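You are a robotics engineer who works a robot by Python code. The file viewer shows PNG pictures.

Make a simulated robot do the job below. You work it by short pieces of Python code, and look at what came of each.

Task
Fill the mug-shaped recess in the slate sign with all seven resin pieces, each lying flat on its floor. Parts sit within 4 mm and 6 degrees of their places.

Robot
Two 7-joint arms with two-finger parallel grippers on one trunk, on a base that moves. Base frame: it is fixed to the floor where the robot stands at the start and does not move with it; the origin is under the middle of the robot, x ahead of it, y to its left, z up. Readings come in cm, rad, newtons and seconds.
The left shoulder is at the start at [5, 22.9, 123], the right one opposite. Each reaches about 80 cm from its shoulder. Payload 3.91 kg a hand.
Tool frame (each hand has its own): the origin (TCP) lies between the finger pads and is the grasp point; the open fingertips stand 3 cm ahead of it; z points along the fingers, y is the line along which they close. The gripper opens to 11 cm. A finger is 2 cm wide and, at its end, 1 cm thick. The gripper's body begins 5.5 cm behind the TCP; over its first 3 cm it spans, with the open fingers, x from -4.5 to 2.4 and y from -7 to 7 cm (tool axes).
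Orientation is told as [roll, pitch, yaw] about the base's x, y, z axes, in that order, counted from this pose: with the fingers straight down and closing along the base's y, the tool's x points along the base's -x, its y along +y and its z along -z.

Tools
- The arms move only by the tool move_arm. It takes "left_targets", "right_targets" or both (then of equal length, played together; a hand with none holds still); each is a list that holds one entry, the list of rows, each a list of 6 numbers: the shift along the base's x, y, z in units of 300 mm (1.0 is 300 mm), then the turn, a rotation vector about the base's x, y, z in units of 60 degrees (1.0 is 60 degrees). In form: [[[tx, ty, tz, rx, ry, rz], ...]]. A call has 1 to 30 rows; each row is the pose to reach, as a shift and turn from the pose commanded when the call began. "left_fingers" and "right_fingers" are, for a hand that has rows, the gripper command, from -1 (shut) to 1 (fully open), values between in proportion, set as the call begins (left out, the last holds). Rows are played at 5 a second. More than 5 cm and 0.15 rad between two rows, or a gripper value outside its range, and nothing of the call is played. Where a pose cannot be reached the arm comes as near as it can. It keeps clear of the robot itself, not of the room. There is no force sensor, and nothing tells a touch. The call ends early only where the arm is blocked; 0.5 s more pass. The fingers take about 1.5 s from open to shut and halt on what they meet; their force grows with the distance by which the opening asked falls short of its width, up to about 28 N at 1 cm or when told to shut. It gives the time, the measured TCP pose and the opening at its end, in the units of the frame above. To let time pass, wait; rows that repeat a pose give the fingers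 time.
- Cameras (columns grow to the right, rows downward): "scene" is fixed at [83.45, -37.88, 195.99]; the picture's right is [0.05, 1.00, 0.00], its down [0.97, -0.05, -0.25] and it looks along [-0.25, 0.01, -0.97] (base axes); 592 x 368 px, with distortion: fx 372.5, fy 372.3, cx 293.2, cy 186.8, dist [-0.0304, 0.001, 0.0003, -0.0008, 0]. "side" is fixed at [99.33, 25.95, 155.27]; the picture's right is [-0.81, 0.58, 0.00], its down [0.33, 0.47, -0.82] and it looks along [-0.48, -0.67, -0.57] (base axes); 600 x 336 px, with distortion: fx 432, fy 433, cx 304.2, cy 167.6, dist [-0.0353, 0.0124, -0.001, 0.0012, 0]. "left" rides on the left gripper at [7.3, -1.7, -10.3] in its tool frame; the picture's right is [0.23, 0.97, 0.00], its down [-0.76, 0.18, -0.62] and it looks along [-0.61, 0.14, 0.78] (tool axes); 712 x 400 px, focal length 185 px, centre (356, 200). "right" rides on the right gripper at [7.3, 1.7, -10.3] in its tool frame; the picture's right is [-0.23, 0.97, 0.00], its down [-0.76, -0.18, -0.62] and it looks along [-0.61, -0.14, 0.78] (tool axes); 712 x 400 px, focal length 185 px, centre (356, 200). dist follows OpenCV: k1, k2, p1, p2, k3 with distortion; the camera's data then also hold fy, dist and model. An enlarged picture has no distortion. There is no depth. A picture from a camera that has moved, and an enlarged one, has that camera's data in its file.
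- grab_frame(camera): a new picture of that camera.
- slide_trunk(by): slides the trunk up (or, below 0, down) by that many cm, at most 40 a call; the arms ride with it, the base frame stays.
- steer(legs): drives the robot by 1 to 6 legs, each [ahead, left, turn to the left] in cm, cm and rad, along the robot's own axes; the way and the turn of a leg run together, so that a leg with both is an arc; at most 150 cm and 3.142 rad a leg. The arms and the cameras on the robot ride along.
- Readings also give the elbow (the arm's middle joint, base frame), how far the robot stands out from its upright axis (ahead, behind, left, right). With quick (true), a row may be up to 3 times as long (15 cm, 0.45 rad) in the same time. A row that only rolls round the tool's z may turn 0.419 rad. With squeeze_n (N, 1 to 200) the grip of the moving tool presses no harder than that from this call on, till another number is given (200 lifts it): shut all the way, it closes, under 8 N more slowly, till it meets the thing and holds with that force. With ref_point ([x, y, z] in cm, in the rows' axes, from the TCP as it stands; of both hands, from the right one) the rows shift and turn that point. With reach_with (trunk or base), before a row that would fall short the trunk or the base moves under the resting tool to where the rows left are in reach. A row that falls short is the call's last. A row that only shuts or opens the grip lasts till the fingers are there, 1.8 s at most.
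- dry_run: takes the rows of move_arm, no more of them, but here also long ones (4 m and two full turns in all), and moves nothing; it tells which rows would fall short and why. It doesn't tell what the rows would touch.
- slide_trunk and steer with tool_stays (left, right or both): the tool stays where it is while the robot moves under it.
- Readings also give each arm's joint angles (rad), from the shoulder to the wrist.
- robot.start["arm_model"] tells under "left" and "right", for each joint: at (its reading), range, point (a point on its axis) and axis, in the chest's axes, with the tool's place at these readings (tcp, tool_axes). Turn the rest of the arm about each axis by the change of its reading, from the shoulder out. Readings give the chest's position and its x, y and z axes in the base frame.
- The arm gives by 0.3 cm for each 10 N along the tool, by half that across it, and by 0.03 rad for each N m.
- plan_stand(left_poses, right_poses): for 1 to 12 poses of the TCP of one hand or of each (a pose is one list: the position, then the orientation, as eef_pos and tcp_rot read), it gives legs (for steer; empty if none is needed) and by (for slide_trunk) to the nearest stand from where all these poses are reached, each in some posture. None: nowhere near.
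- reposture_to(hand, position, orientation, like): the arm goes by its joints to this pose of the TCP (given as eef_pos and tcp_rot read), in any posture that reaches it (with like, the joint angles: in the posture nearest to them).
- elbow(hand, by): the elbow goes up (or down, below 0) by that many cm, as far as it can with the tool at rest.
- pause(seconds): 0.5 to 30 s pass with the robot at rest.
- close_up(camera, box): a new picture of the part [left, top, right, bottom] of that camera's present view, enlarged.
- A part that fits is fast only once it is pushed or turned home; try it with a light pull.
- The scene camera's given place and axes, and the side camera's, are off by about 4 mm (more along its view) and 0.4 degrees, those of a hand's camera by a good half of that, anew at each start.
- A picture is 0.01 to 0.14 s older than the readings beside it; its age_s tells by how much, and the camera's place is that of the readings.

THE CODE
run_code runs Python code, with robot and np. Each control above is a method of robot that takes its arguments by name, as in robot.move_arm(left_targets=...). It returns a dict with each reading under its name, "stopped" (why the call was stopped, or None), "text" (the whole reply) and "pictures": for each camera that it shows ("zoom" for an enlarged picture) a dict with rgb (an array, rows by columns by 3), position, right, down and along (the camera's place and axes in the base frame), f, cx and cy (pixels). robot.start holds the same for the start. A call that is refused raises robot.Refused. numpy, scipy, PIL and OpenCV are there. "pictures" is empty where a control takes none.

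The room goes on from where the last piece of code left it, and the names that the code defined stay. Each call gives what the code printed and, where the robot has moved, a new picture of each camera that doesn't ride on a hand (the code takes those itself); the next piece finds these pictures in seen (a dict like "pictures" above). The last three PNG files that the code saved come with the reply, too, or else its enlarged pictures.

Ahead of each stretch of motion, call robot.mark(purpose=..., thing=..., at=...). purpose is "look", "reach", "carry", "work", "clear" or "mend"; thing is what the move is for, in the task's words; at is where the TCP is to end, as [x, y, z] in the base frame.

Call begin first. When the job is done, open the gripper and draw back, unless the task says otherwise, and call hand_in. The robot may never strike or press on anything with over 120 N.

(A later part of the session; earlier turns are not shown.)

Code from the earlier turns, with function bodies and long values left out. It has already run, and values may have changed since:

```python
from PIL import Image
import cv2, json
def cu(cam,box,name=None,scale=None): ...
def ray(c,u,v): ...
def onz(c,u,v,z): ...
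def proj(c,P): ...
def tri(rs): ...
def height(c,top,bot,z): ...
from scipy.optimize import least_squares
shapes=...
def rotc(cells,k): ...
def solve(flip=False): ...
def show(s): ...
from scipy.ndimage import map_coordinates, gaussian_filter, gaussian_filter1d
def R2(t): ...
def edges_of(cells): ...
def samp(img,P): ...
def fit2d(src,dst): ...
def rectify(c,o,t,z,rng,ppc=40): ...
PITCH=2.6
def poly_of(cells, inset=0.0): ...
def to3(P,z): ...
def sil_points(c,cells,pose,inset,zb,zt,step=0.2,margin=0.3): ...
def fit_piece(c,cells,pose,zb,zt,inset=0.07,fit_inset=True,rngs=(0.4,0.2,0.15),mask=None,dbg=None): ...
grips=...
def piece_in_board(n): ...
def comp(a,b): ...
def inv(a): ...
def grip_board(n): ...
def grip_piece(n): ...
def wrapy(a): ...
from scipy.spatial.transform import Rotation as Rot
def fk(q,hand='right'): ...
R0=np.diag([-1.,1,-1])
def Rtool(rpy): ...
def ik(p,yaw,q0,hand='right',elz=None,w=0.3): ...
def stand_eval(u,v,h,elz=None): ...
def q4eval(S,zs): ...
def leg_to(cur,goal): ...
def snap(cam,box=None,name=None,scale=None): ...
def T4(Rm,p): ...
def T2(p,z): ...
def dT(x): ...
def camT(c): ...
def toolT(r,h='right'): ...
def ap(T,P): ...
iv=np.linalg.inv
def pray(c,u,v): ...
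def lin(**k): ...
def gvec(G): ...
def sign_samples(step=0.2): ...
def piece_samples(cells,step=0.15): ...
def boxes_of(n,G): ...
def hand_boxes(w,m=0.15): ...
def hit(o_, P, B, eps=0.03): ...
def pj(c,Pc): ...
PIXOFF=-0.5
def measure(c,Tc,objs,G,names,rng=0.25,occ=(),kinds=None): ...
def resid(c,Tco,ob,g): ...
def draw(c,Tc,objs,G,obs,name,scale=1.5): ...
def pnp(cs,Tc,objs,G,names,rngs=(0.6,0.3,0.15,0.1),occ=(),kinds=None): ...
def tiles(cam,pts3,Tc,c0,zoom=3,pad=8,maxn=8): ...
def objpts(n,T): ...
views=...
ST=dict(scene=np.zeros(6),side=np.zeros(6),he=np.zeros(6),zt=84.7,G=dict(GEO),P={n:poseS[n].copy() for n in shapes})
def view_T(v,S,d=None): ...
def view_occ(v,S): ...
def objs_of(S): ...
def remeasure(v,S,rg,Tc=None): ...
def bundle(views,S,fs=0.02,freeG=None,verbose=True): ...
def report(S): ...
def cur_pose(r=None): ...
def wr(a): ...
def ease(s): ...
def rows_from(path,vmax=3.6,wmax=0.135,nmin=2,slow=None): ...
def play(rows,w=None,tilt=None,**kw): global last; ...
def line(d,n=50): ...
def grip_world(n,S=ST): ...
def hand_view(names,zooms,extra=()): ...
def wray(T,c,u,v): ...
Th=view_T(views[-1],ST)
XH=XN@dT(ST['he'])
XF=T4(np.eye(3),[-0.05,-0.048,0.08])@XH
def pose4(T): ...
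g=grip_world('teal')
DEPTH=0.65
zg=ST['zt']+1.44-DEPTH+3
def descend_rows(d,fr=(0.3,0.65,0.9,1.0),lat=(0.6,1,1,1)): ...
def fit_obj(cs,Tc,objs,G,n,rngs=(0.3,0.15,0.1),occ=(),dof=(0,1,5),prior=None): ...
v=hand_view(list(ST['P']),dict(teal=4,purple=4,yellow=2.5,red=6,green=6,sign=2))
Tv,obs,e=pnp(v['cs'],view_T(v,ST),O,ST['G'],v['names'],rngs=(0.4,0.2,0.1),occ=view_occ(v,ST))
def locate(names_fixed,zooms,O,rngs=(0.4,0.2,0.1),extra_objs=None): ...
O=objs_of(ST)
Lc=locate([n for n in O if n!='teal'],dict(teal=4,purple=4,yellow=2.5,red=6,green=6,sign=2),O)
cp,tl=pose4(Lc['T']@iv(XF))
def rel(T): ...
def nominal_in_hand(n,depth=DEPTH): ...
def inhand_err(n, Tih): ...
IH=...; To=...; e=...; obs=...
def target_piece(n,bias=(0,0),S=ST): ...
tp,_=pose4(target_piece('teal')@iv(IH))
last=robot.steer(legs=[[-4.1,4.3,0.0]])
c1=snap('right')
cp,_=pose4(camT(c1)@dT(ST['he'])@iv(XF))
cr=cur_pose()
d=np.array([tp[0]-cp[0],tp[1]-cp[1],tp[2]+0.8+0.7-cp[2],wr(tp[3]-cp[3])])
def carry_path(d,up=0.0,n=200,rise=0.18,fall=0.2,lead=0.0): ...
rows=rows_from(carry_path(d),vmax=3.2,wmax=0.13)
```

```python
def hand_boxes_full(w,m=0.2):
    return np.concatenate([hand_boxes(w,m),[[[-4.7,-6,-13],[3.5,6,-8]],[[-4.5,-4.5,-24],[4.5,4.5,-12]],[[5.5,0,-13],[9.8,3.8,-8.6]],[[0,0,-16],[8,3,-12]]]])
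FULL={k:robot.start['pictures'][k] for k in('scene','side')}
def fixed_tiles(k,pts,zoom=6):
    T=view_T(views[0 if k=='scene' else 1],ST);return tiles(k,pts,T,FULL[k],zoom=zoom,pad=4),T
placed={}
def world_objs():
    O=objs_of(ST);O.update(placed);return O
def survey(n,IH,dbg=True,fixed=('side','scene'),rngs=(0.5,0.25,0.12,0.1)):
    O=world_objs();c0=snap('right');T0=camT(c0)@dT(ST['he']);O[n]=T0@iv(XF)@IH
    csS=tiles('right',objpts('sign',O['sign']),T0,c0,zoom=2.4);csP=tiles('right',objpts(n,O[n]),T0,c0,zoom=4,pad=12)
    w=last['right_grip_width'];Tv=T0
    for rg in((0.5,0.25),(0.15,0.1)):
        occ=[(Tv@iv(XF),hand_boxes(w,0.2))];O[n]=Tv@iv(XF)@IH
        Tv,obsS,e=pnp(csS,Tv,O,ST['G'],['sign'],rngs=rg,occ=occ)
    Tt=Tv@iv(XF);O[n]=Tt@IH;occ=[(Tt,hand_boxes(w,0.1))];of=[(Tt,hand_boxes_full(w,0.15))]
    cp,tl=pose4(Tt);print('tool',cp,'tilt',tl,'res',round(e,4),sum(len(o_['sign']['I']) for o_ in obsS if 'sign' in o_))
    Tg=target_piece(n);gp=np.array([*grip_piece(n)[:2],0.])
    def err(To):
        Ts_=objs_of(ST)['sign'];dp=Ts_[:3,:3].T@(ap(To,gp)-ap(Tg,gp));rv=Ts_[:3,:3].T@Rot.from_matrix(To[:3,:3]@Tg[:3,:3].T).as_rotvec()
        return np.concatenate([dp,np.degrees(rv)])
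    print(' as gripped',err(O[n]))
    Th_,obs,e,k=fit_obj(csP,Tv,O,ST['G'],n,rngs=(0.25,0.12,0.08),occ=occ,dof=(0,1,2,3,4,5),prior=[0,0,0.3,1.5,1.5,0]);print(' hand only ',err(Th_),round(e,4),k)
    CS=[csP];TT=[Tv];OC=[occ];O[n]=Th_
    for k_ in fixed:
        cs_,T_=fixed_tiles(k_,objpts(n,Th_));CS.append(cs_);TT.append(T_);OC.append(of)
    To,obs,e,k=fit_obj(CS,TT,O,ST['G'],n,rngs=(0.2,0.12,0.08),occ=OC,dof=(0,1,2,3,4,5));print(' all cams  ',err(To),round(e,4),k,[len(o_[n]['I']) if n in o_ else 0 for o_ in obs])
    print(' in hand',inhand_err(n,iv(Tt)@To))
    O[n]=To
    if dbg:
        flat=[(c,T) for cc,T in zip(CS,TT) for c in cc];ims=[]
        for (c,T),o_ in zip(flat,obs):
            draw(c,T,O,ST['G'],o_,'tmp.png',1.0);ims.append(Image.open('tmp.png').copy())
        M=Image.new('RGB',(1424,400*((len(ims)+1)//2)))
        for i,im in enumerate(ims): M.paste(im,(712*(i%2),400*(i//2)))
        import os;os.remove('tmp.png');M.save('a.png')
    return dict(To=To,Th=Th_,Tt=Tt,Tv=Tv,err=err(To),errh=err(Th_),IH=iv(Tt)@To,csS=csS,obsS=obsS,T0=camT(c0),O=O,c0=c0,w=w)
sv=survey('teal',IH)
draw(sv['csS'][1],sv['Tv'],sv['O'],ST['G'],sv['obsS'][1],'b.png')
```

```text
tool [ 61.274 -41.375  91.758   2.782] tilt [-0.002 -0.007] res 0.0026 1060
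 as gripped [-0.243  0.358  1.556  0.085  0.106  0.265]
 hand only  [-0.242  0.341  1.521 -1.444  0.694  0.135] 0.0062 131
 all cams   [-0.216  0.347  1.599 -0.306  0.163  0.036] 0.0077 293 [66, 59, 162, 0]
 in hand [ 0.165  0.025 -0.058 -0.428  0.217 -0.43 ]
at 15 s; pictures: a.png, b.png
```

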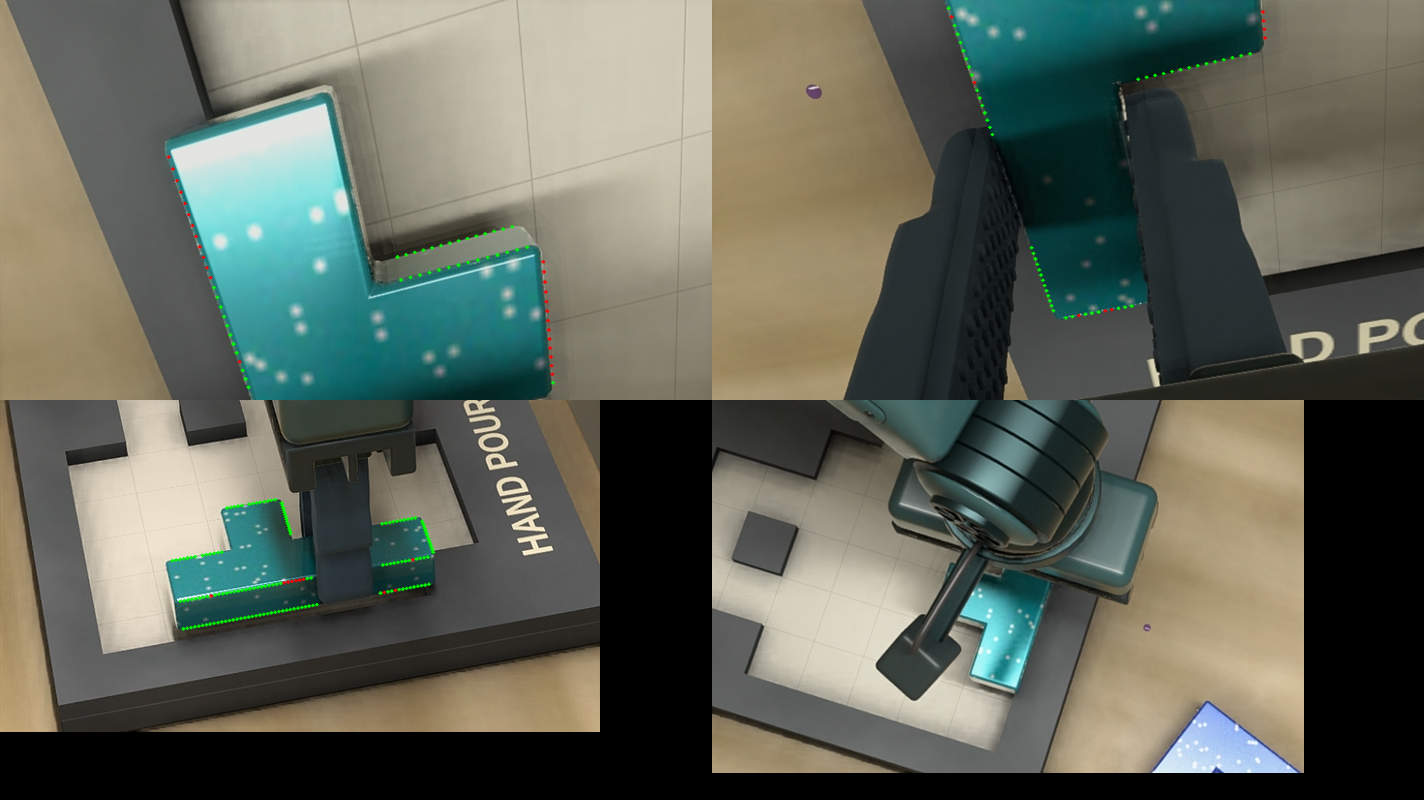

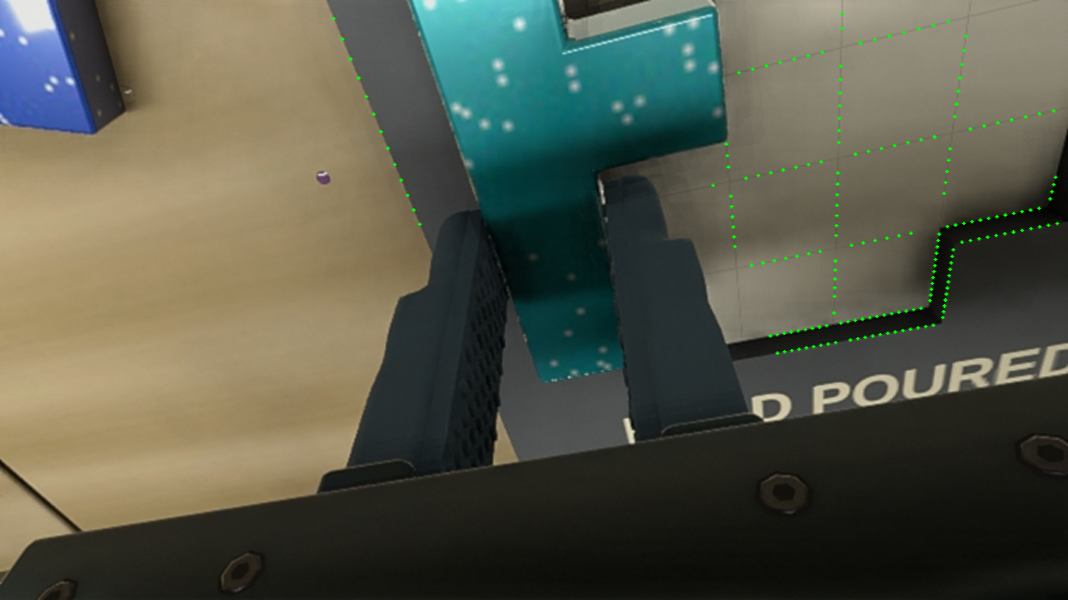

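```python
def board_delta(e,goal):
    """e: present error (board axes cm, deg); goal: wanted (x,y,z)"""
    Rb=R2(ST['P']['sign'][2]);return np.array([*(Rb@(np.array(goal[:2])-e[:2])),goal[2]-e[2],-np.radians(e[5])])
e0=np.array([-0.228,0.35,1.57,0,0,0.12])
d=board_delta(e0,(0.04,-0.04,1.02));print(d)
play(descend_rows(d,fr=(0.4,0.85,1.0),lat=(0.7,1,1)))
sv=survey('teal',sv['IH'])
```

```text
[ 0.117 -0.459 -0.55  -0.002]
t 15.8 pos [61.53, -42.08, 91.11] rot [-0.003, -0.006, 2.77] w 2.44 q [0.257, 1.794, -0.939, 2.328, -1.899, 0.939, 1.358] el [47.06, -60.95, 128.38] chest z 123.06 stopped None
tool [ 61.475 -41.981  91.227   2.773] tilt [-0.002 -0.006] res 0.0026 1003
 as gripped [ 0.183 -0.153  1.068 -0.295  0.151 -0.486]
 hand only  [ 0.146 -0.143  1.001 -0.512  0.813 -0.399] 0.006 131
 all cams   [ 0.174 -0.146  1.055 -0.025  0.203 -0.496] 0.0107 291 [65, 59, 161, 0]
 in hand [ 0.157  0.022 -0.044 -0.158  0.163 -0.421]
at 16 s; pictures: scene, side, a.png
```

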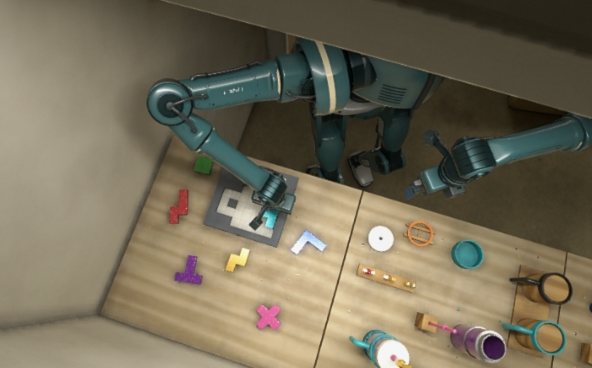

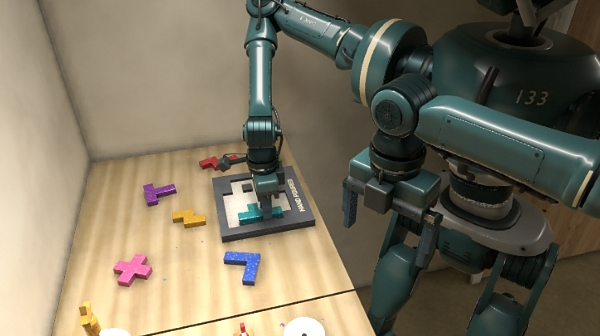

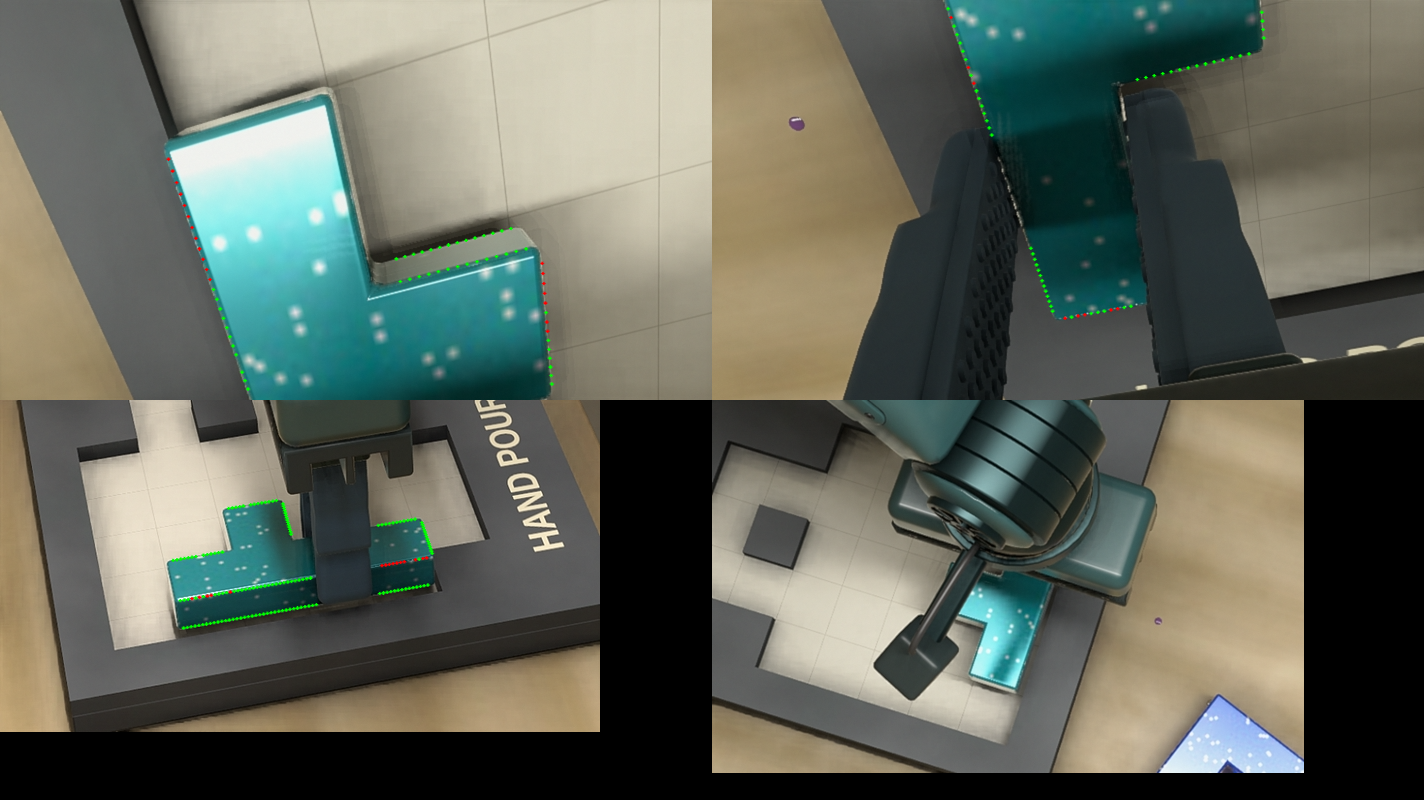

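```python
e0=np.array([0.168,-0.146,1.04,0,0,-0.46])
d=board_delta(e0,(0.0,0.0,0.06));d[3]*=0.8;print(d)
play(descend_rows(d,fr=(0.35,0.65,0.88,1.0),lat=(0,0.4,0.85,1)))
sv=survey('teal',sv['IH'])
```

```text
[-0.107  0.195 -0.98   0.006]
t 17.0 pos [61.34, -41.87, 90.13] rot [-0.002, 0.0, 2.782] w 2.44 q [0.243, 1.765, -0.948, 2.32, -1.941, 0.939, 1.372] el [47.2, -61.45, 127.48] chest z 123.12 stopped None
tool [ 61.35  -41.769  90.28    2.783] tilt [-0.001 -0.004] res 0.0023 940
 as gripped [-0.007  0.007  0.108 -0.082  0.057  0.072]
 hand only  [-0.041  0.019  0.057 -0.12   0.626  0.196] 0.0067 130
 all cams   [-0.013  0.014  0.067 -0.347 -0.059  0.128] 0.0123 238 [65, 58, 109, 0]
 in hand [ 0.15   0.011 -0.003 -0.423  0.28  -0.476]
at 17 s; pictures: scene, side, a.png
```

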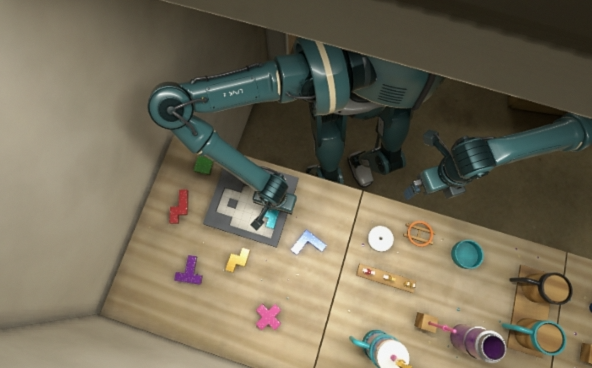

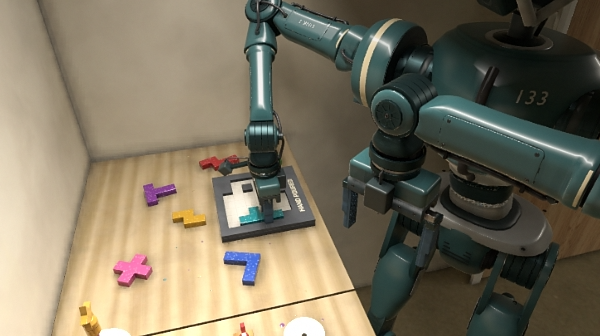

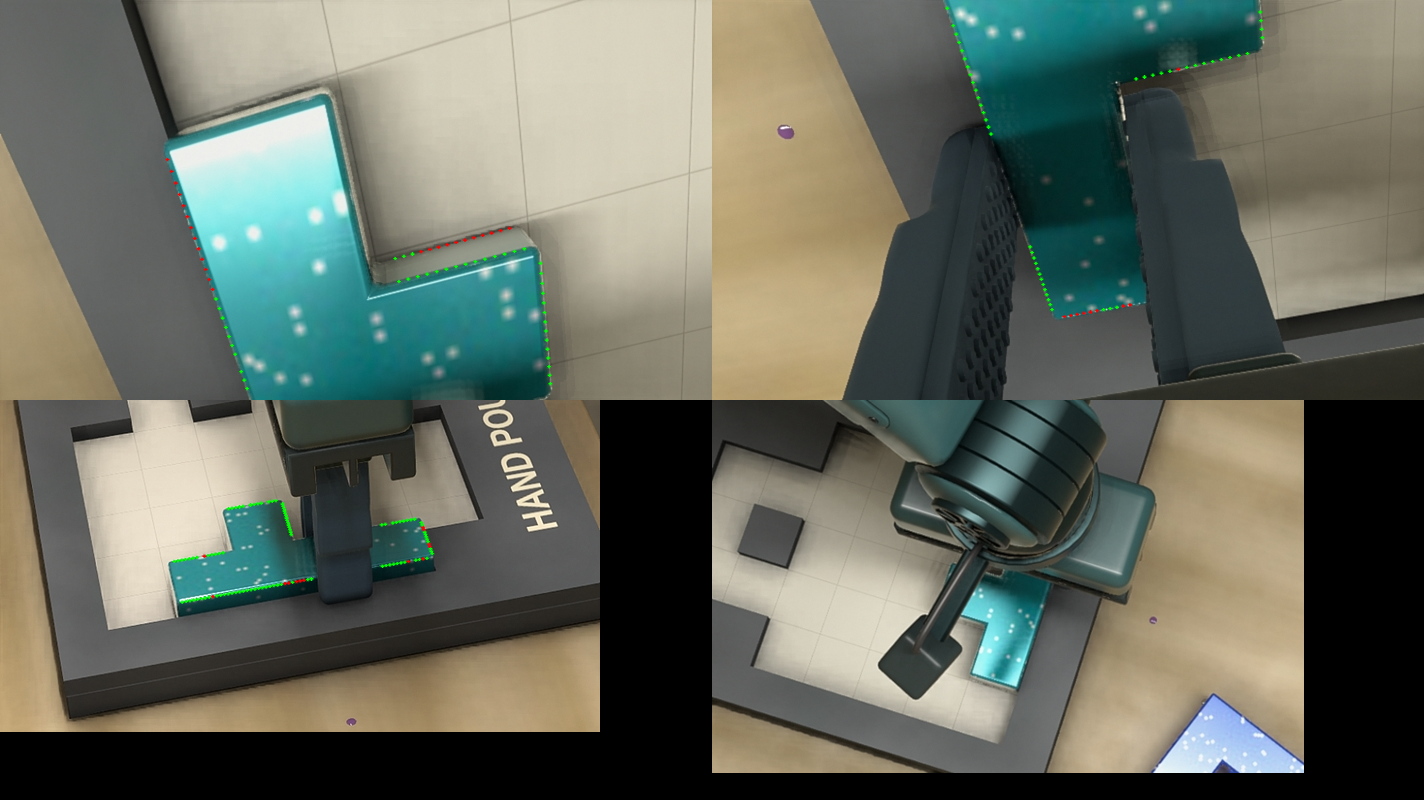

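```python
def rows_from(path,vmax=3.6,wmax=0.135):
    d=np.diff(path,axis=0)
    cost=np.maximum(np.linalg.norm(d[:,:3],axis=1)/vmax,np.abs(d[:,3])/wmax)+1e-9;S=np.concatenate([[0],np.cumsum(cost)])
    v=[.3,.6,.85,.8,.55,.32,.15,.05]
    while sum(v)<S[-1]: v.insert(3,1.)
    s=np.cumsum(v)/sum(v)*S[-1]
    return np.stack([np.interp(s,S,path[:,k]) for k in range(4)],1)
def arch_path(d,up,n=400,r0=1.5,r1=1.5):
    """straight up, rounded corners, across, straight down; d: [dx,dy,dz,dyaw], up: height over the start"""
    L=max(np.linalg.norm(d[:2]),1e-6);s=np.linspace(0,1,60)
    def bez(a,b,c): return (1-s)[:,None]**2*a+2*(s*(1-s))[:,None]*b+(s**2)[:,None]*c
    A=np.array;a=min(L*0.25,5);r0=min(r0,max(up,0));r1=min(r1,max(up-d[2],0))
    P=np.concatenate([A([[0,0.]]),bez(A([0,up-r0]),A([0,up]),A([a,up])),bez(A([L-a,up]),A([L,up]),A([L,d[2]*0+up-r1])),A([[L,d[2]]])])
    h=P[:,0]/L
    return np.stack([d[0]*h,d[1]*h,P[:,1],d[3]*h],1)
def width_of(n): return grips[n][2]*PITCH-0.15
HOV=2.2
def go_hover(n,cp,up,turn=None,w=None,yawoff=0):
    g=grip_world(n);g[2]+=yawoff;zg=ST['zt']+1.44-DEPTH+3
    d=np.array([g[0]-cp[0],g[1]-cp[1],zg+HOV-cp[2],wrapy(g[2])-wrapy(cp[3])]);print('delta',d,np.degrees(d[3]))
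    robot.mark(purpose='reach',thing=n+' resin piece',at=[float(g[0]),float(g[1]),float(zg)])
    rows=rows_from(arch_path(d,up));print(len(rows))
    return play(rows,w=width_of(n)+1.8 if w is None else w)
cp,_=pose4(sv['Tt'])
robot.mark(purpose='clear',thing='teal resin piece',at=[float(cp[0]),float(cp[1]),float(cp[2]+3)])
play([np.zeros(4)],w=3.4)
placed['teal']=target_piece('teal')
go_hover('red',cp,3.2)
def look_pick(n,yawoff=0):
    O=world_objs();fixed=[k for k in O if k!=n]
    z={k:(4 if k==n else 2.4 if k=='sign' else 3.5) for k in O if k not in placed};z={n:z.pop(n),**z}
    Lc=locate([k for k in O if k not in placed],z,O)
    To,obs,e,k=fit_obj(Lc['cs'],Lc['T'],O,ST['G'],n,occ=Lc['occ'],rngs=(0.25,0.12,0.08))
    p=np.array([To[0,3],To[1,3],np.arctan2(To[1,0],To[0,0])]);g=comp(p,grip_piece(n));g[2]+=yawoff
    cp,tl=pose4(Lc['T']@iv(XF));zg=ST['zt']+1.44-DEPTH+3
    d=np.array([g[0]-cp[0],g[1]-cp[1],zg-cp[2],wr(g[2]-cp[3])])
    print('res',round(Lc['e'],4),round(e,4),k,'tool',cp,tl,'piece shift',g[:2]-grip_world(n)[:2],'d',d,'cam vs reading',Lc['T'][:3,3]-Lc['T0'][:3,3])
    Image.fromarray(Lc['c0']['rgb']).resize((1068,600),Image.BICUBIC).save('a.png')
    return d,Lc
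d,Lc=look_pick('red')
def check_placed(names=None,save='b.png'):
    O=world_objs();pts=objpts('sign',O['sign']);CS=[];TT=[];OC=[]
    c0=snap('right');Tt=camT(c0)@dT(ST['he'])@iv(XF);of=[(Tt,hand_boxes_full(last['right_grip_width'],0.3))]
    rp=ap(O['sign'],np.array([[x,y,1.] for x in(0,15.6) for y in(0,18.2)]))
    for k_ in('side','scene'):
        cs_,T_=fixed_tiles(k_,rp,zoom=5);T2_,ob,e=pnp(cs_,T_,O,ST['G'],['sign'],rngs=(0.2,0.1),occ=of)
        m=T_@iv(T2_);cen=ap(O['sign'],np.array([7.8,9.1,0]));sh=ap(m,cen)-cen;al=T_[:3,3]-cen;al/=np.linalg.norm(al)
        print(k_,'sign shift',sh-al*sh[2]/al[2],round(e,3));CS.append(cs_);TT.append(T_);OC.append(of)
    Ts_=O['sign']
    for n in names or placed:
        To,obs,e,k=fit_obj(CS,TT,O,ST['G'],n,rngs=(0.15,0.1),occ=OC,dof=(0,1,2,3,4,5),prior=[0,0,0.2,1,1,0]);Tg=target_piece(n);gp=np.array([*((np.mean(shapes[n],0)+.5)*PITCH),0.])
        print(n,Ts_[:3,:3].T@(ap(To,gp)-ap(Tg,gp)),np.degrees(Ts_[:3,:3].T@Rot.from_matrix(To[:3,:3]@Tg[:3,:3].T).as_rotvec()),round(e,3),k)
    if save:
        a=snap('side',[205,160,322,245]);b=snap('scene',[205,176,295,238])
        M=Image.new('RGB',(1192,373));M.paste(Image.fromarray(a['rgb']),(0,0));M.paste(Image.fromarray(b['rgb']),(600,0));M.resize((1788,560),Image.BICUBIC).save(save)
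check_placed()
```

```text
t 17.6 pos [61.34, -41.86, 90.11] rot [-0.002, 0.0, 2.782] w 3.37 q [0.243, 1.765, -0.948, 2.32, -1.943, 0.937, 1.374] el [47.2, -61.45, 127.48] chest z 123.11 stopped None
delta [  0.677 -30.893   0.815   1.915] 109.72740799607048
20
t 22.0 pos [61.95, -72.8, 90.89] rot [0.001, 0.001, -1.592] w 6.86 q [0.634, 1.906, -1.529, 1.417, -1.028, 0.815, -1.997] el [42.17, -61.48, 129.83] chest z 123.11 stopped None
res 0.0088 0.0072 665 tool [ 61.904 -72.648  90.985  -1.588] [ 0.001 -0.007] piece shift [0.002 0.004] d [ 0.125 -0.009 -2.089  0.002] cam vs reading [-0.086  0.114  0.024]
side sign shift [ 0.     0.002 -0.   ] 0.003
scene sign shift [-0.002  0.003  0.   ] 0.004
teal [-0.028  0.082  0.126] [-0.442 -0.587  0.803] 0.013 325
at 22 s; pictures: scene, side, a.png, b.png
```

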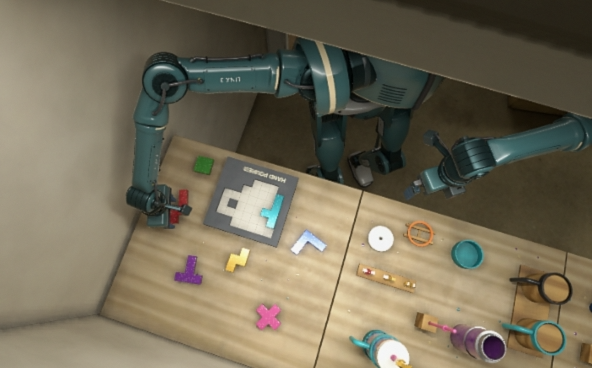

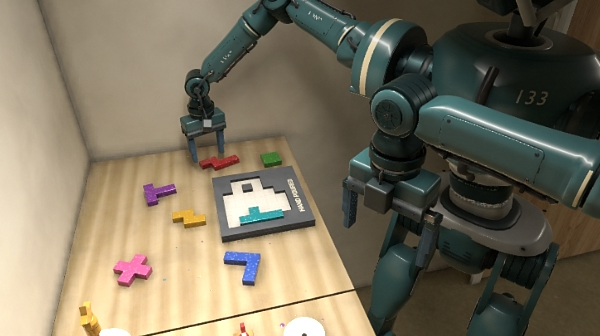

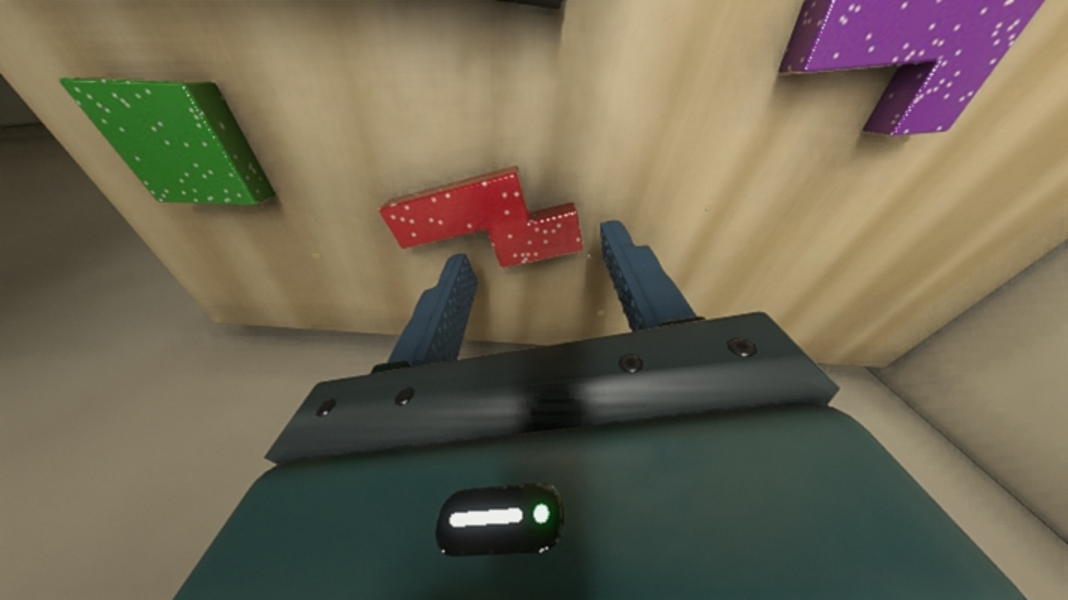

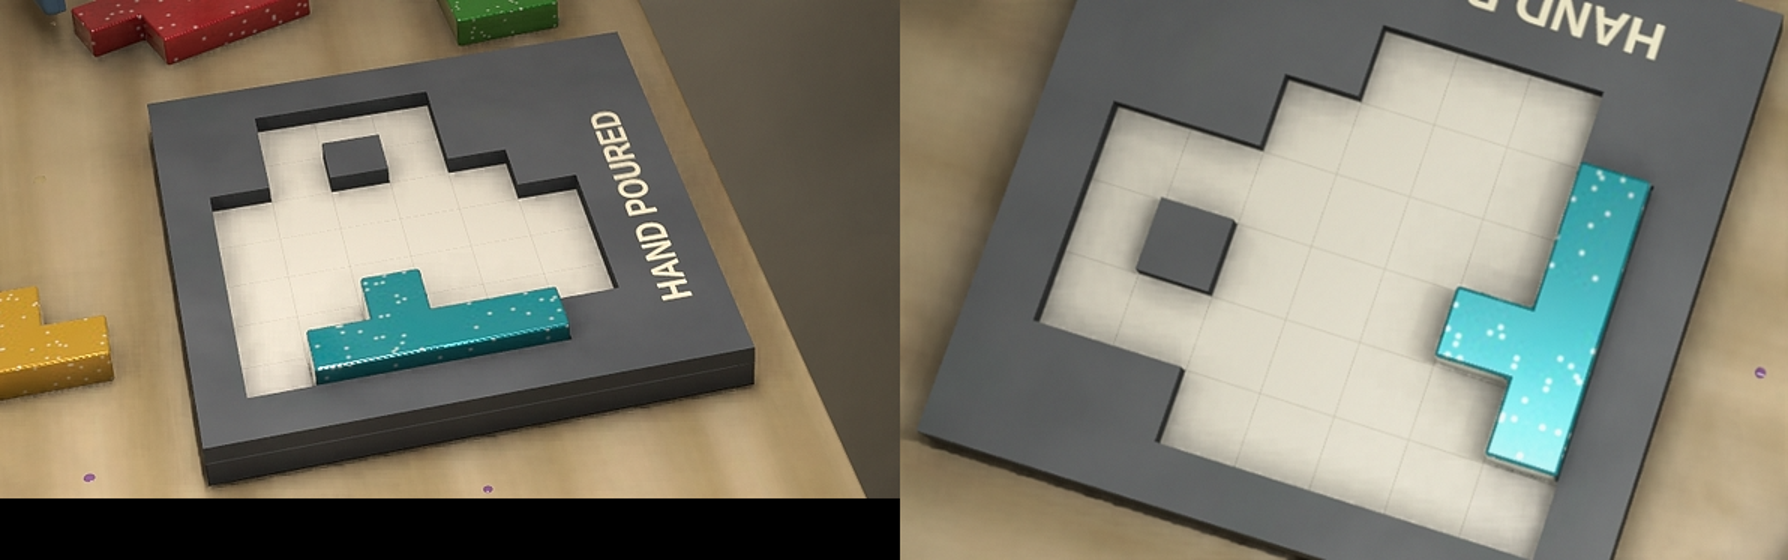

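```python
def mosaic(items,name,scale=1.0):
    ims=[]
    for c,T,O,ob in items:
        im=cv2.resize(c['rgb'],None,fx=scale,fy=scale,interpolation=cv2.INTER_CUBIC).copy();g=gvec(ST['G'])
        for n,o_ in ob.items():
            r_=resid(c,iv(T)@O[n],o_,g);uv=pj(c,ap(iv(T)@O[n],o_['A']@g))
            for p,e in zip(uv,r_): cv2.circle(im,(int(round((p[0]*scale-.5)*8)),int(round((p[1]*scale-.5)*8))),9,(0,255,0) if abs(e)<0.03 else (255,0,0),-1,cv2.LINE_AA,3)
        ims.append(Image.fromarray(im))
    W=max(i.width for i in ims);Hh=max(i.height for i in ims)
    M=Image.new('RGB',(2*W,Hh*((len(ims)+1)//2)))
    for i,im in enumerate(ims): M.paste(im,(W*(i%2),Hh*(i//2)))
    M.save(name)
def perr(n,To):
    Ts_=objs_of(ST)['sign'];Tg=target_piece(n);gp=np.array([*((np.mean(shapes[n],0)+.5)*PITCH),0.])
    return np.concatenate([Ts_[:3,:3].T@(ap(To,gp)-ap(Tg,gp)),np.degrees(Ts_[:3,:3].T@Rot.from_matrix(To[:3,:3]@Tg[:3,:3].T).as_rotvec())])
O=world_objs();it=[]
for k_ in('side','scene'):
    cs_,T_=fixed_tiles(k_,objpts('teal',O['teal']))
    To,obs,e,k=fit_obj(cs_,T_,O,ST['G'],'teal',rngs=(0.15,0.1));print(k_,perr('teal',To),e,k)
    it+=[(c,T_,{**O,'teal':To},o_) for c,o_ in zip(cs_,obs)]
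mosaic(it,'a.png',1.6)
```

```text
side [-0.053 -0.071  0.     0.     0.     0.198] 0.009807219775077794 150
scene [-0.065  0.085  0.     0.     0.     0.734] 0.013316792105923304 87
at 22 s; pictures: a.png
```

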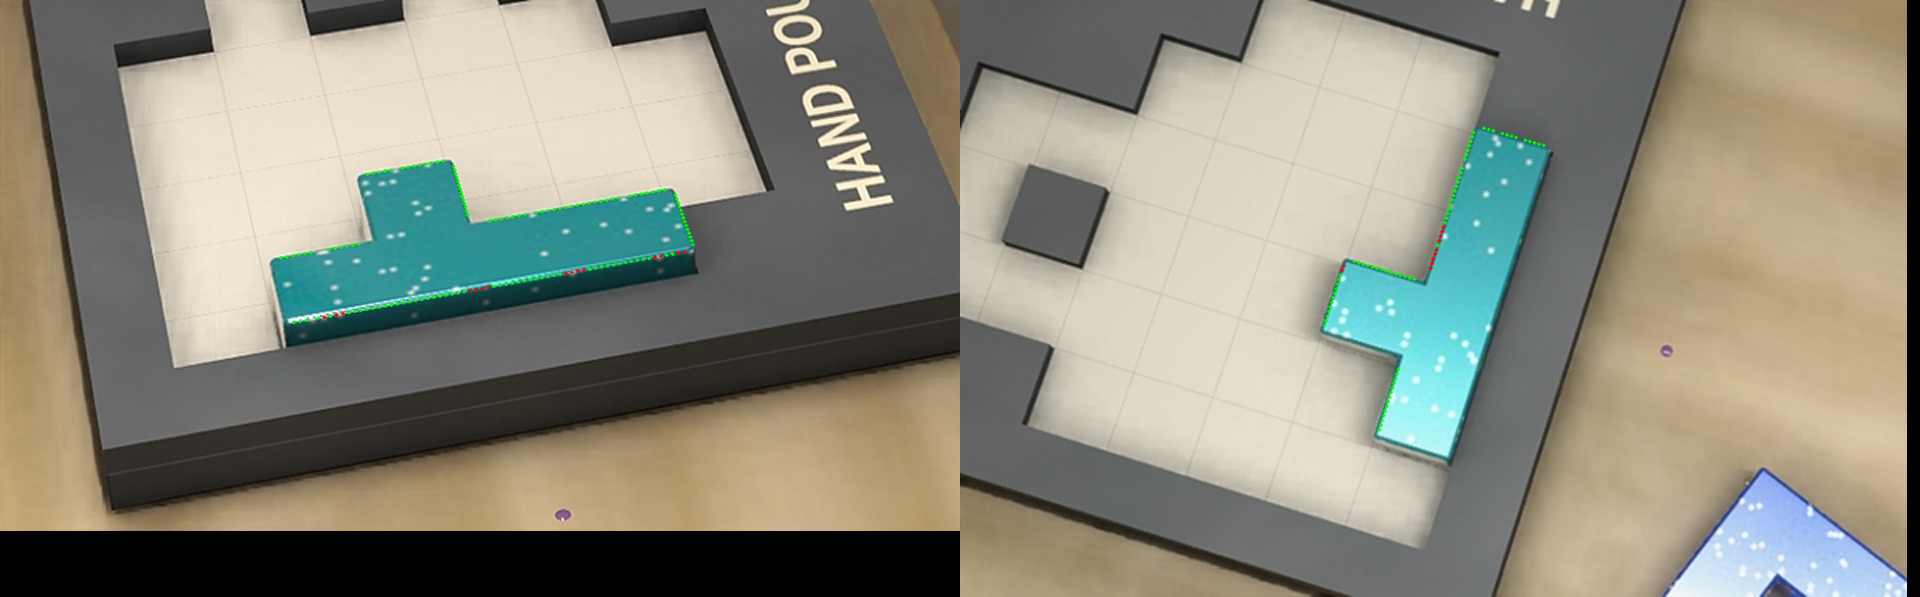

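```python
PPC=40
def top_tex(cs,Tc,To,n,z,occ=(),margin=0.25):
    cells=np.array(shapes[n]);hi=(cells.max(0)+1)*PITCH
    xs=np.arange(-0.5,hi[0]+0.5,1/PPC);ys=np.arange(-0.5,hi[1]+0.5,1/PPC);X,Y=np.meshgrid(xs,ys,indexing='ij')
    P=np.stack([X,Y,np.full(X.shape,z)],-1);Pc=ap(iv(Tc)@To,P);acc=np.zeros(X.shape+(3,),np.float32);best=np.zeros(X.shape)
    for c in cs:
        uv=(pj(c,Pc)+PIXOFF).astype(np.float32);Hh,Ww=c['rgb'].shape[:2]
        ok=(Pc[...,2]>1)&(uv[...,0]>1)&(uv[...,0]<Ww-2)&(uv[...,1]>1)&(uv[...,1]<Hh-2)&(c['f']>best)
        im=cv2.remap(c['rgb'],uv[...,0],uv[...,1],cv2.INTER_CUBIC);acc[ok]=im[ok];best[ok]=c['f']
    m=np.zeros(X.shape,np.uint8);V=(poly_of(shapes[n],margin)+0.5)*PPC;cv2.fillPoly(m,[np.round(V[:,::-1]).astype(np.int32)],1)
    m=(m>0)&(best>0)
    for T,B in occ:
        Tb=iv(T)@To;sub=P[::4,::4];h=hit(ap(iv(T),Tc[:3,3]),ap(Tb,sub.reshape(-1,3)),B,0.0).reshape(sub.shape[:2])
        m&=~np.kron(h,np.ones((4,4),bool))[:m.shape[0],:m.shape[1]]
    return acc,m
def spots(acc,m):
    g=acc.min(2);d=gaussian_filter(g,1.8)-gaussian_filter(g,5)
    from scipy.ndimage import maximum_filter,binary_erosion
    mm=binary_erosion(m,iterations=3);pk=(d==maximum_filter(d,7))&mm&(d>6);out=[]
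    for i,j in zip(*np.where(pk)):
        a=0.5*(d[i-1,j]-d[i+1,j])/(d[i-1,j]-2*d[i,j]+d[i+1,j]);b=0.5*(d[i,j-1]-d[i,j+1])/(d[i,j-1]-2*d[i,j]+d[i,j+1])
        out.append([(i+a)/PPC-0.5,(j+b)/PPC-0.5])
    return np.array(out).reshape(-1,2)
from scipy.spatial import cKDTree
def match(a,b,rad=0.35,tol=0.07):
    D=(b[None]-a[:,None]).reshape(-1,2);D=D[np.linalg.norm(D,axis=1)<rad]
    if not len(D): return np.array([],int),np.array([],int)
    cnt=np.exp(-((D[None]-D[:,None])**2).sum(2)/(2*0.04**2)).sum(1);s=D[cnt.argmax()]
    dd,j=cKDTree(b).query(a+s);i=np.where(dd<tol)[0]
    if len(i)>=4:
        ca,cb=a[i].mean(0),b[j[i]].mean(0);_,th,_=fit2d(a[i],b[j[i]]);dd,j=cKDTree(b).query((a-ca)@R2(th).T+cb);i=np.where(dd<tol)[0]
    return i,j[i]
def spot_height(n,To,VV,z=1.44):
    sp=[spots(*top_tex(cs,T,To,n,z,oc)) for cs,T,oc in VV];i,j=match(sp[0],sp[1]);Z=[];E=[]
    for a,b in zip(sp[0][i],sp[1][j]):
        rs=[]
        for p,(cs,T,oc) in zip((a,b),VV):
            o_=ap(iv(To),T[:3,3]);d_=np.array([*p,z])-o_;rs.append((o_,d_/np.linalg.norm(d_)))
        p,e=tri(rs);Z.append(p[2]);E.append(e[0]*2)
    return len(Z),round(float(np.median(Z)),3),round(float(np.std(Z)),3),round(float(np.median(E)),3)
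O=world_objs();VSs=(views[1]['cs'],view_T(views[1],ST),[]);VSc=(views[0]['cs'],view_T(views[0],ST),[]);VH=(Lc['cs'],Lc['T'],Lc['occ'])
O0=objs_of(ST)
for n in shapes: print(n,'side-scene',spot_height(n,O0[n],[VSs,VSc]))
for n in('red','green','purple'): print(n,'hand-scene',spot_height(n,O0[n],[VH,VSc]))
a=fixed_tiles('side',objpts('teal',O['teal']));b=fixed_tiles('scene',objpts('teal',O['teal']))
print('teal placed',spot_height('teal',O['teal'],[(*a,[]),(*b,[])]))
acc,m=top_tex(Lc['cs'],Lc['T'],O['red'],'red',1.44);im=acc.astype(np.uint8).copy()
for p in spots(acc,m): cv2.circle(im,(int((p[1]+.5)*PPC),int((p[0]+.5)*PPC)),6,(0,255,0),1)
Image.fromarray(im).resize((im.shape[1]*2,im.shape[0]*2),Image.BICUBIC).save('a.png')
snap('right',[300,100,420,168],'b.png',2);snap('right',[70,40,190,140],'c.png',2);
```

```text
green side-scene (31, 1.512, 0.003, 0.01)
red side-scene (24, 1.508, 0.003, 0.004)
purple side-scene (39, 1.511, 0.004, 0.007)
teal side-scene (24, 1.506, 0.002, 0.003)
yellow side-scene (21, 1.512, 0.003, 0.004)
pink side-scene (34, 1.511, 0.002, 0.02)
blue side-scene (27, 1.514, 0.007, 0.03)
red hand-scene (24, 1.518, 0.096, 0.003)
green hand-scene (33, 1.478, 0.013, 0.017)
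purple hand-scene (31, 1.513, 0.009, 0.051)
teal placed (24, 1.609, 0.004, 0.002)
at 22 s; pictures: a.png, b.png, c.png
```

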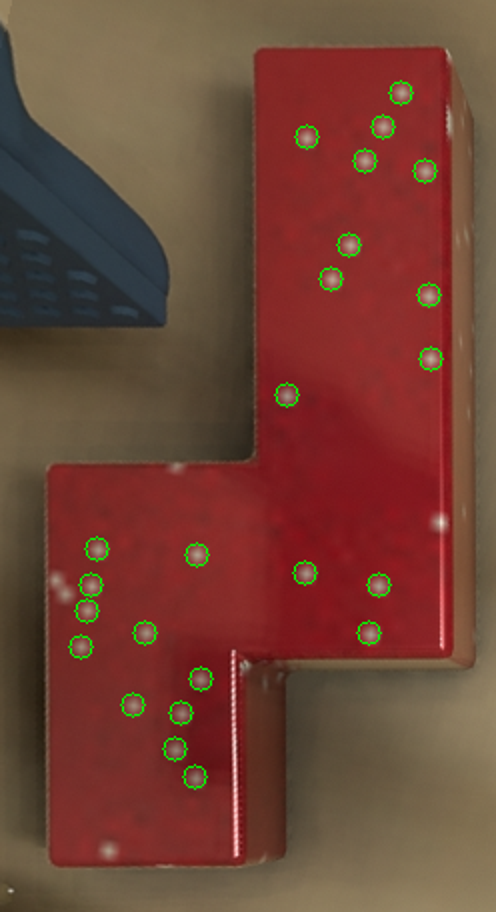

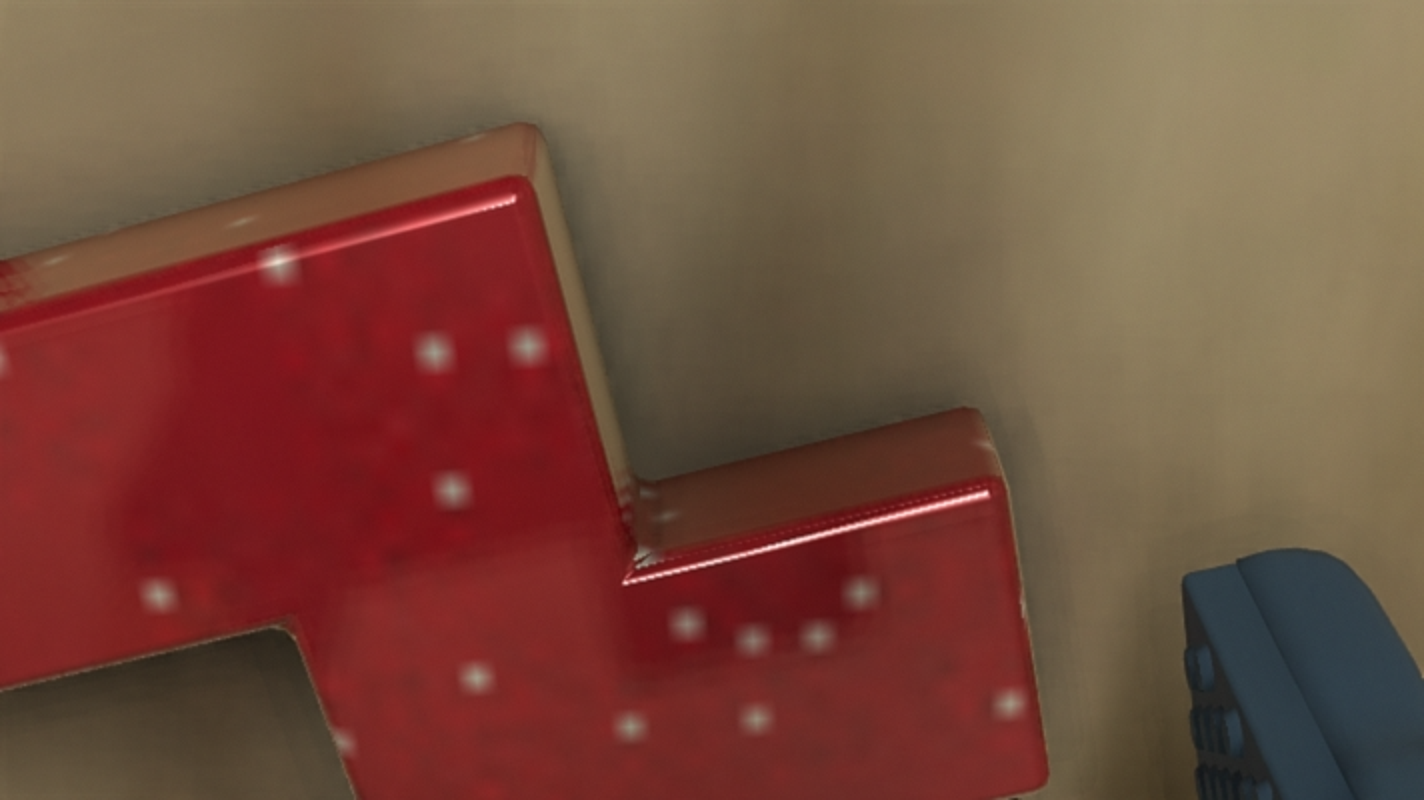

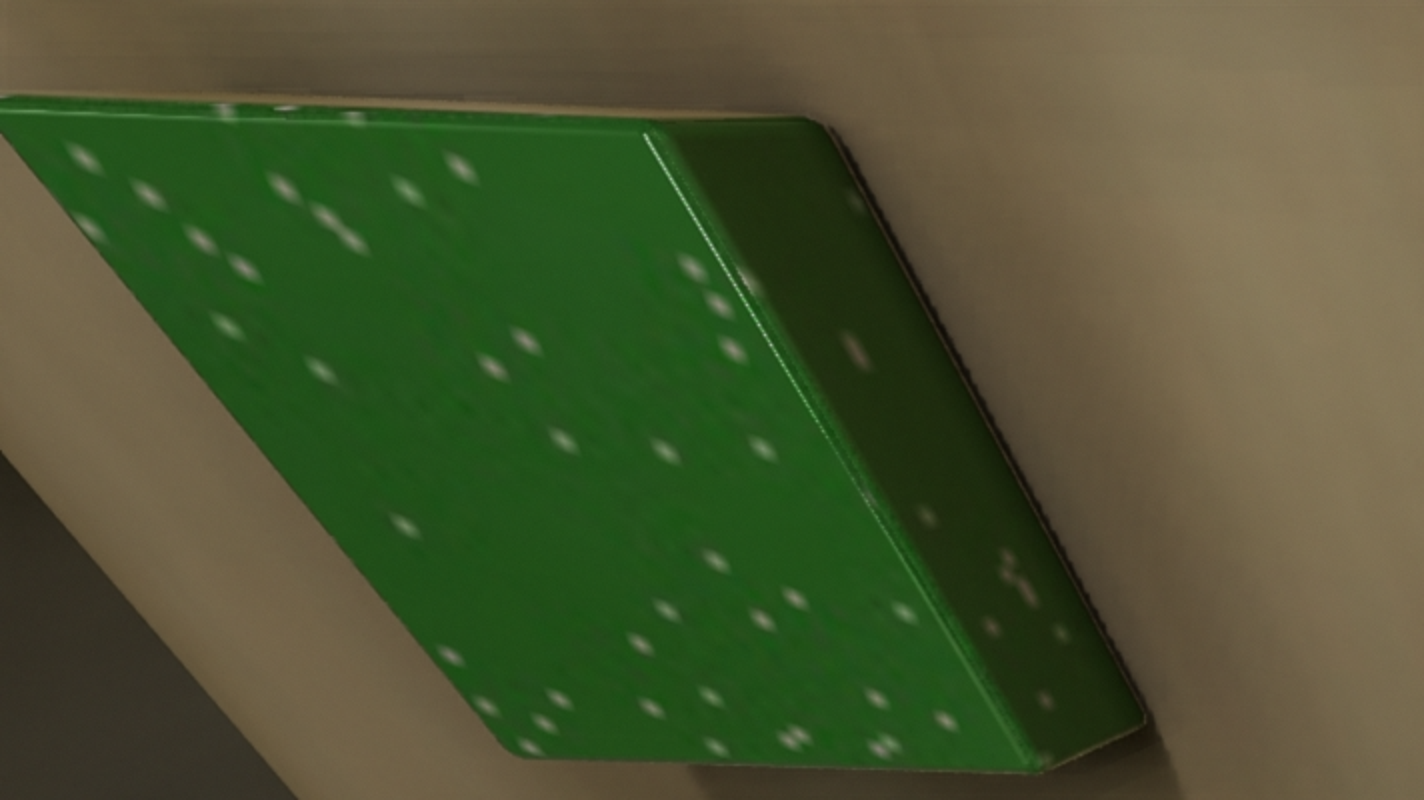

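```python
HP=1.6
ST['zt']-=0.092;ST['G']['base']+=0.092;ST['G']['H']=HP;ST['G']['r']=0.15;ST['G']['ins']=0.075
def outline_fit(n,acc,valid,camxy):
    """chroma outline of the top face in a rectified picture; returns pose offset, inset"""
    a=gaussian_filter(acc,(0.8,0.8,0));V=poly_of(shapes[n],0);obs=[];ss=np.arange(-0.35,0.2,0.01)
    for i in range(len(V)):
        p0,p1=V[i],V[(i+1)%len(V)];L=np.linalg.norm(p1-p0);d=(p1-p0)/L;nn=np.array([d[1],-d[0]])
        for s_ in np.arange(0.35,L-0.34,0.1):
            p=p0+d*s_;Q=((p+np.outer(ss,nn))+0.5)*PPC
            if not valid[Q[:,0].astype(int),Q[:,1].astype(int)].all(): continue
            pr=samp(a,Q[:,::-1]);ch=pr/(pr.sum(1,keepdims=True)+10)
            u=CH[n]-np.array([.40,.35,.25]);u-=u.mean();e=-gaussian_filter1d(ch@u/np.linalg.norm(u),2,order=1,mode='nearest');k=e.argmax()
            if 0<k<len(ss)-1 and e[k]>0.003: obs.append((p,nn,ss[k],nn@(camxy-p)))
    P=np.array([o_[0] for o_ in obs]);N=np.array([o_[1] for o_ in obs]);S_=np.array([o_[2] for o_ in obs]);cen=(np.mean(shapes[n],0)+.5)*PITCH
    Pp=P-cen;A=np.stack([N[:,0],N[:,1],Pp[:,0]*N[:,1]-Pp[:,1]*N[:,0],-np.ones(len(N))],1)
    r=least_squares(lambda x:A@x-S_,np.zeros(4),loss='cauchy',f_scale=0.02);x=r.x
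    return np.array([*(cen+x[:2]-R2(x[2])@cen),x[2]]),x,np.median(np.abs(r.fun)),len(S_)
CH={};O0=objs_of(ST)
for n in shapes:
    acc,m=top_tex(*VSs[:2],O0[n],n,HP);c_=np.median(acc[m],0);CH[n]=c_/c_.sum()
def outline_view(n,To,V):
    cs,T,oc=V;acc,m=top_tex(cs,T,To,n,HP-0.12,oc,margin=-0.45);return outline_fit(n,acc,m,ap(iv(To),T[:3,3])[:2])
SPM={}
for n in shapes:
    p,x,e,k=outline_view(n,O0[n],VSc);print(n,'scene',x[:2],round(np.degrees(x[2]),2),round(x[3],3),round(e,3),k)
    To=O0[n]@T2(p,0);SPM[n]=spots(*top_tex(*VSc[:2],To,n,HP));ST['P'][n]=comp(ST['P'][n],p)
def spot_obs(n,V,To):
    cs,T,oc=V;sp=spots(*top_tex(cs,T,To,n,HP,oc))
    if len(sp)<3: return None
    i,j=match(SPM[n],sp,rad=0.6)
    if len(i)<3: return None
    W=ap(To,to3(sp[j],HP));dv=W-T[:3,3];return to3(SPM[n][i],HP),T[:3,3],dv/np.linalg.norm(dv,axis=1)[:,None]
def spot_fit(n,VV,To,dof=(0,1,2,3,4,5),prior=None):
    cen=T4(np.eye(3),[*((np.mean(shapes[n],0)+.5)*PITCH),HP]);T0=To;x=np.zeros(len(dof));pw=np.zeros(len(dof)) if prior is None else np.array(prior,float)
    def mk(x):
        y=np.zeros(6);y[list(dof)]=x;return T0@cen@dT(y)@iv(cen)
    for it in range(2):
        ob=[spot_obs(n,V,mk(x)) for V in VV];cnt=[0 if o_ is None else len(o_[0]) for o_ in ob];ob=[o_ for o_ in ob if o_ is not None]
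        if not ob: return To,9,cnt
        f=lambda x:np.concatenate([np.cross(ap(mk(x),P)-o_,dv).ravel() for P,o_,dv in ob]+[x*(pw+1e-3)])
        r=least_squares(f,x,loss='cauchy',f_scale=0.02);x=r.x
    return mk(x),round(float(np.sqrt(np.mean(r.fun**2))),4),cnt
O0=objs_of(ST)
HV=[('red',VH),('green',VH)]+[(n,(v['cs'],view_T(v,ST),view_occ(v,ST))) for n,v in[('teal',views[3]),('purple',views[3]),('yellow',views[3]),('blue',views[2]),('yellow',views[2]),('pink',views[2]),('purple',views[2])]]
for n,V in HV:
    To,e,k=spot_fit(n,[V],O0[n],dof=(0,1,5));p,x,e2,k2=outline_view(n,To,V)
    print(n,'spots',e,k,'outline vs map',x[:2],round(np.degrees(x[2]),2),round(x[3],3),round(e2,3),k2)
To,e,k=spot_fit('teal',[(*a,[]),(*b,[])],target_piece('teal'));print(perr('teal',To),e,k)
```

```text
green scene [-0.004 -0.005] -0.04 0.071 0.006 184
red scene [ 0.002 -0.002] 0.1 0.072 0.009 264
purple scene [ 0.007 -0.003] -0.01 0.073 0.012 264
teal scene [ 0.024 -0.027] 0.01 0.047 0.013 264
yellow scene [0.039 0.051] -0.08 -0.024 0.015 212
pink scene [ 0.002 -0.01 ] 0.06 0.022 0.014 240
blue scene [-0.084 -0.013] 0.1 0.06 0.009 276
red spots 0.0029 [24] outline vs map [-0.009 -0.003] -0.04 0.078 0.004 264
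green spots 0.0054 [34] outline vs map [-0.072 -0.001] 0.05 0.095 0.005 184
teal spots 0.0012 [24] outline vs map [-0.037  0.012] -0.01 0.086 0.007 264
purple spots 0.0033 [31] outline vs map [-0.022 -0.017] -0.15 0.068 0.006 188
yellow spots 0.0023 [22] outline vs map [-0.125 -0.051] 0.18 0.081 0.007 193
blue spots 0.004 [25] outline vs map [-0.018 -0.014] -0.07 0.08 0.006 276
yellow spots 0.0027 [22] outline vs map [-0.049 -0.049] 0.11 0.072 0.01 212
pink spots 0.0016 [34] outline vs map [-0.035 -0.032] -0.02 0.041 0.01 238
purple spots 0.0037 [43] outline vs map [-0.032 -0.005] -0.02 0.073 0.006 264
[-0.037  0.004  0.01   0.005 -0.02   0.173] 0.0016 [24, 22]
at 22 s; pictures: none, as the robot has not moved
```

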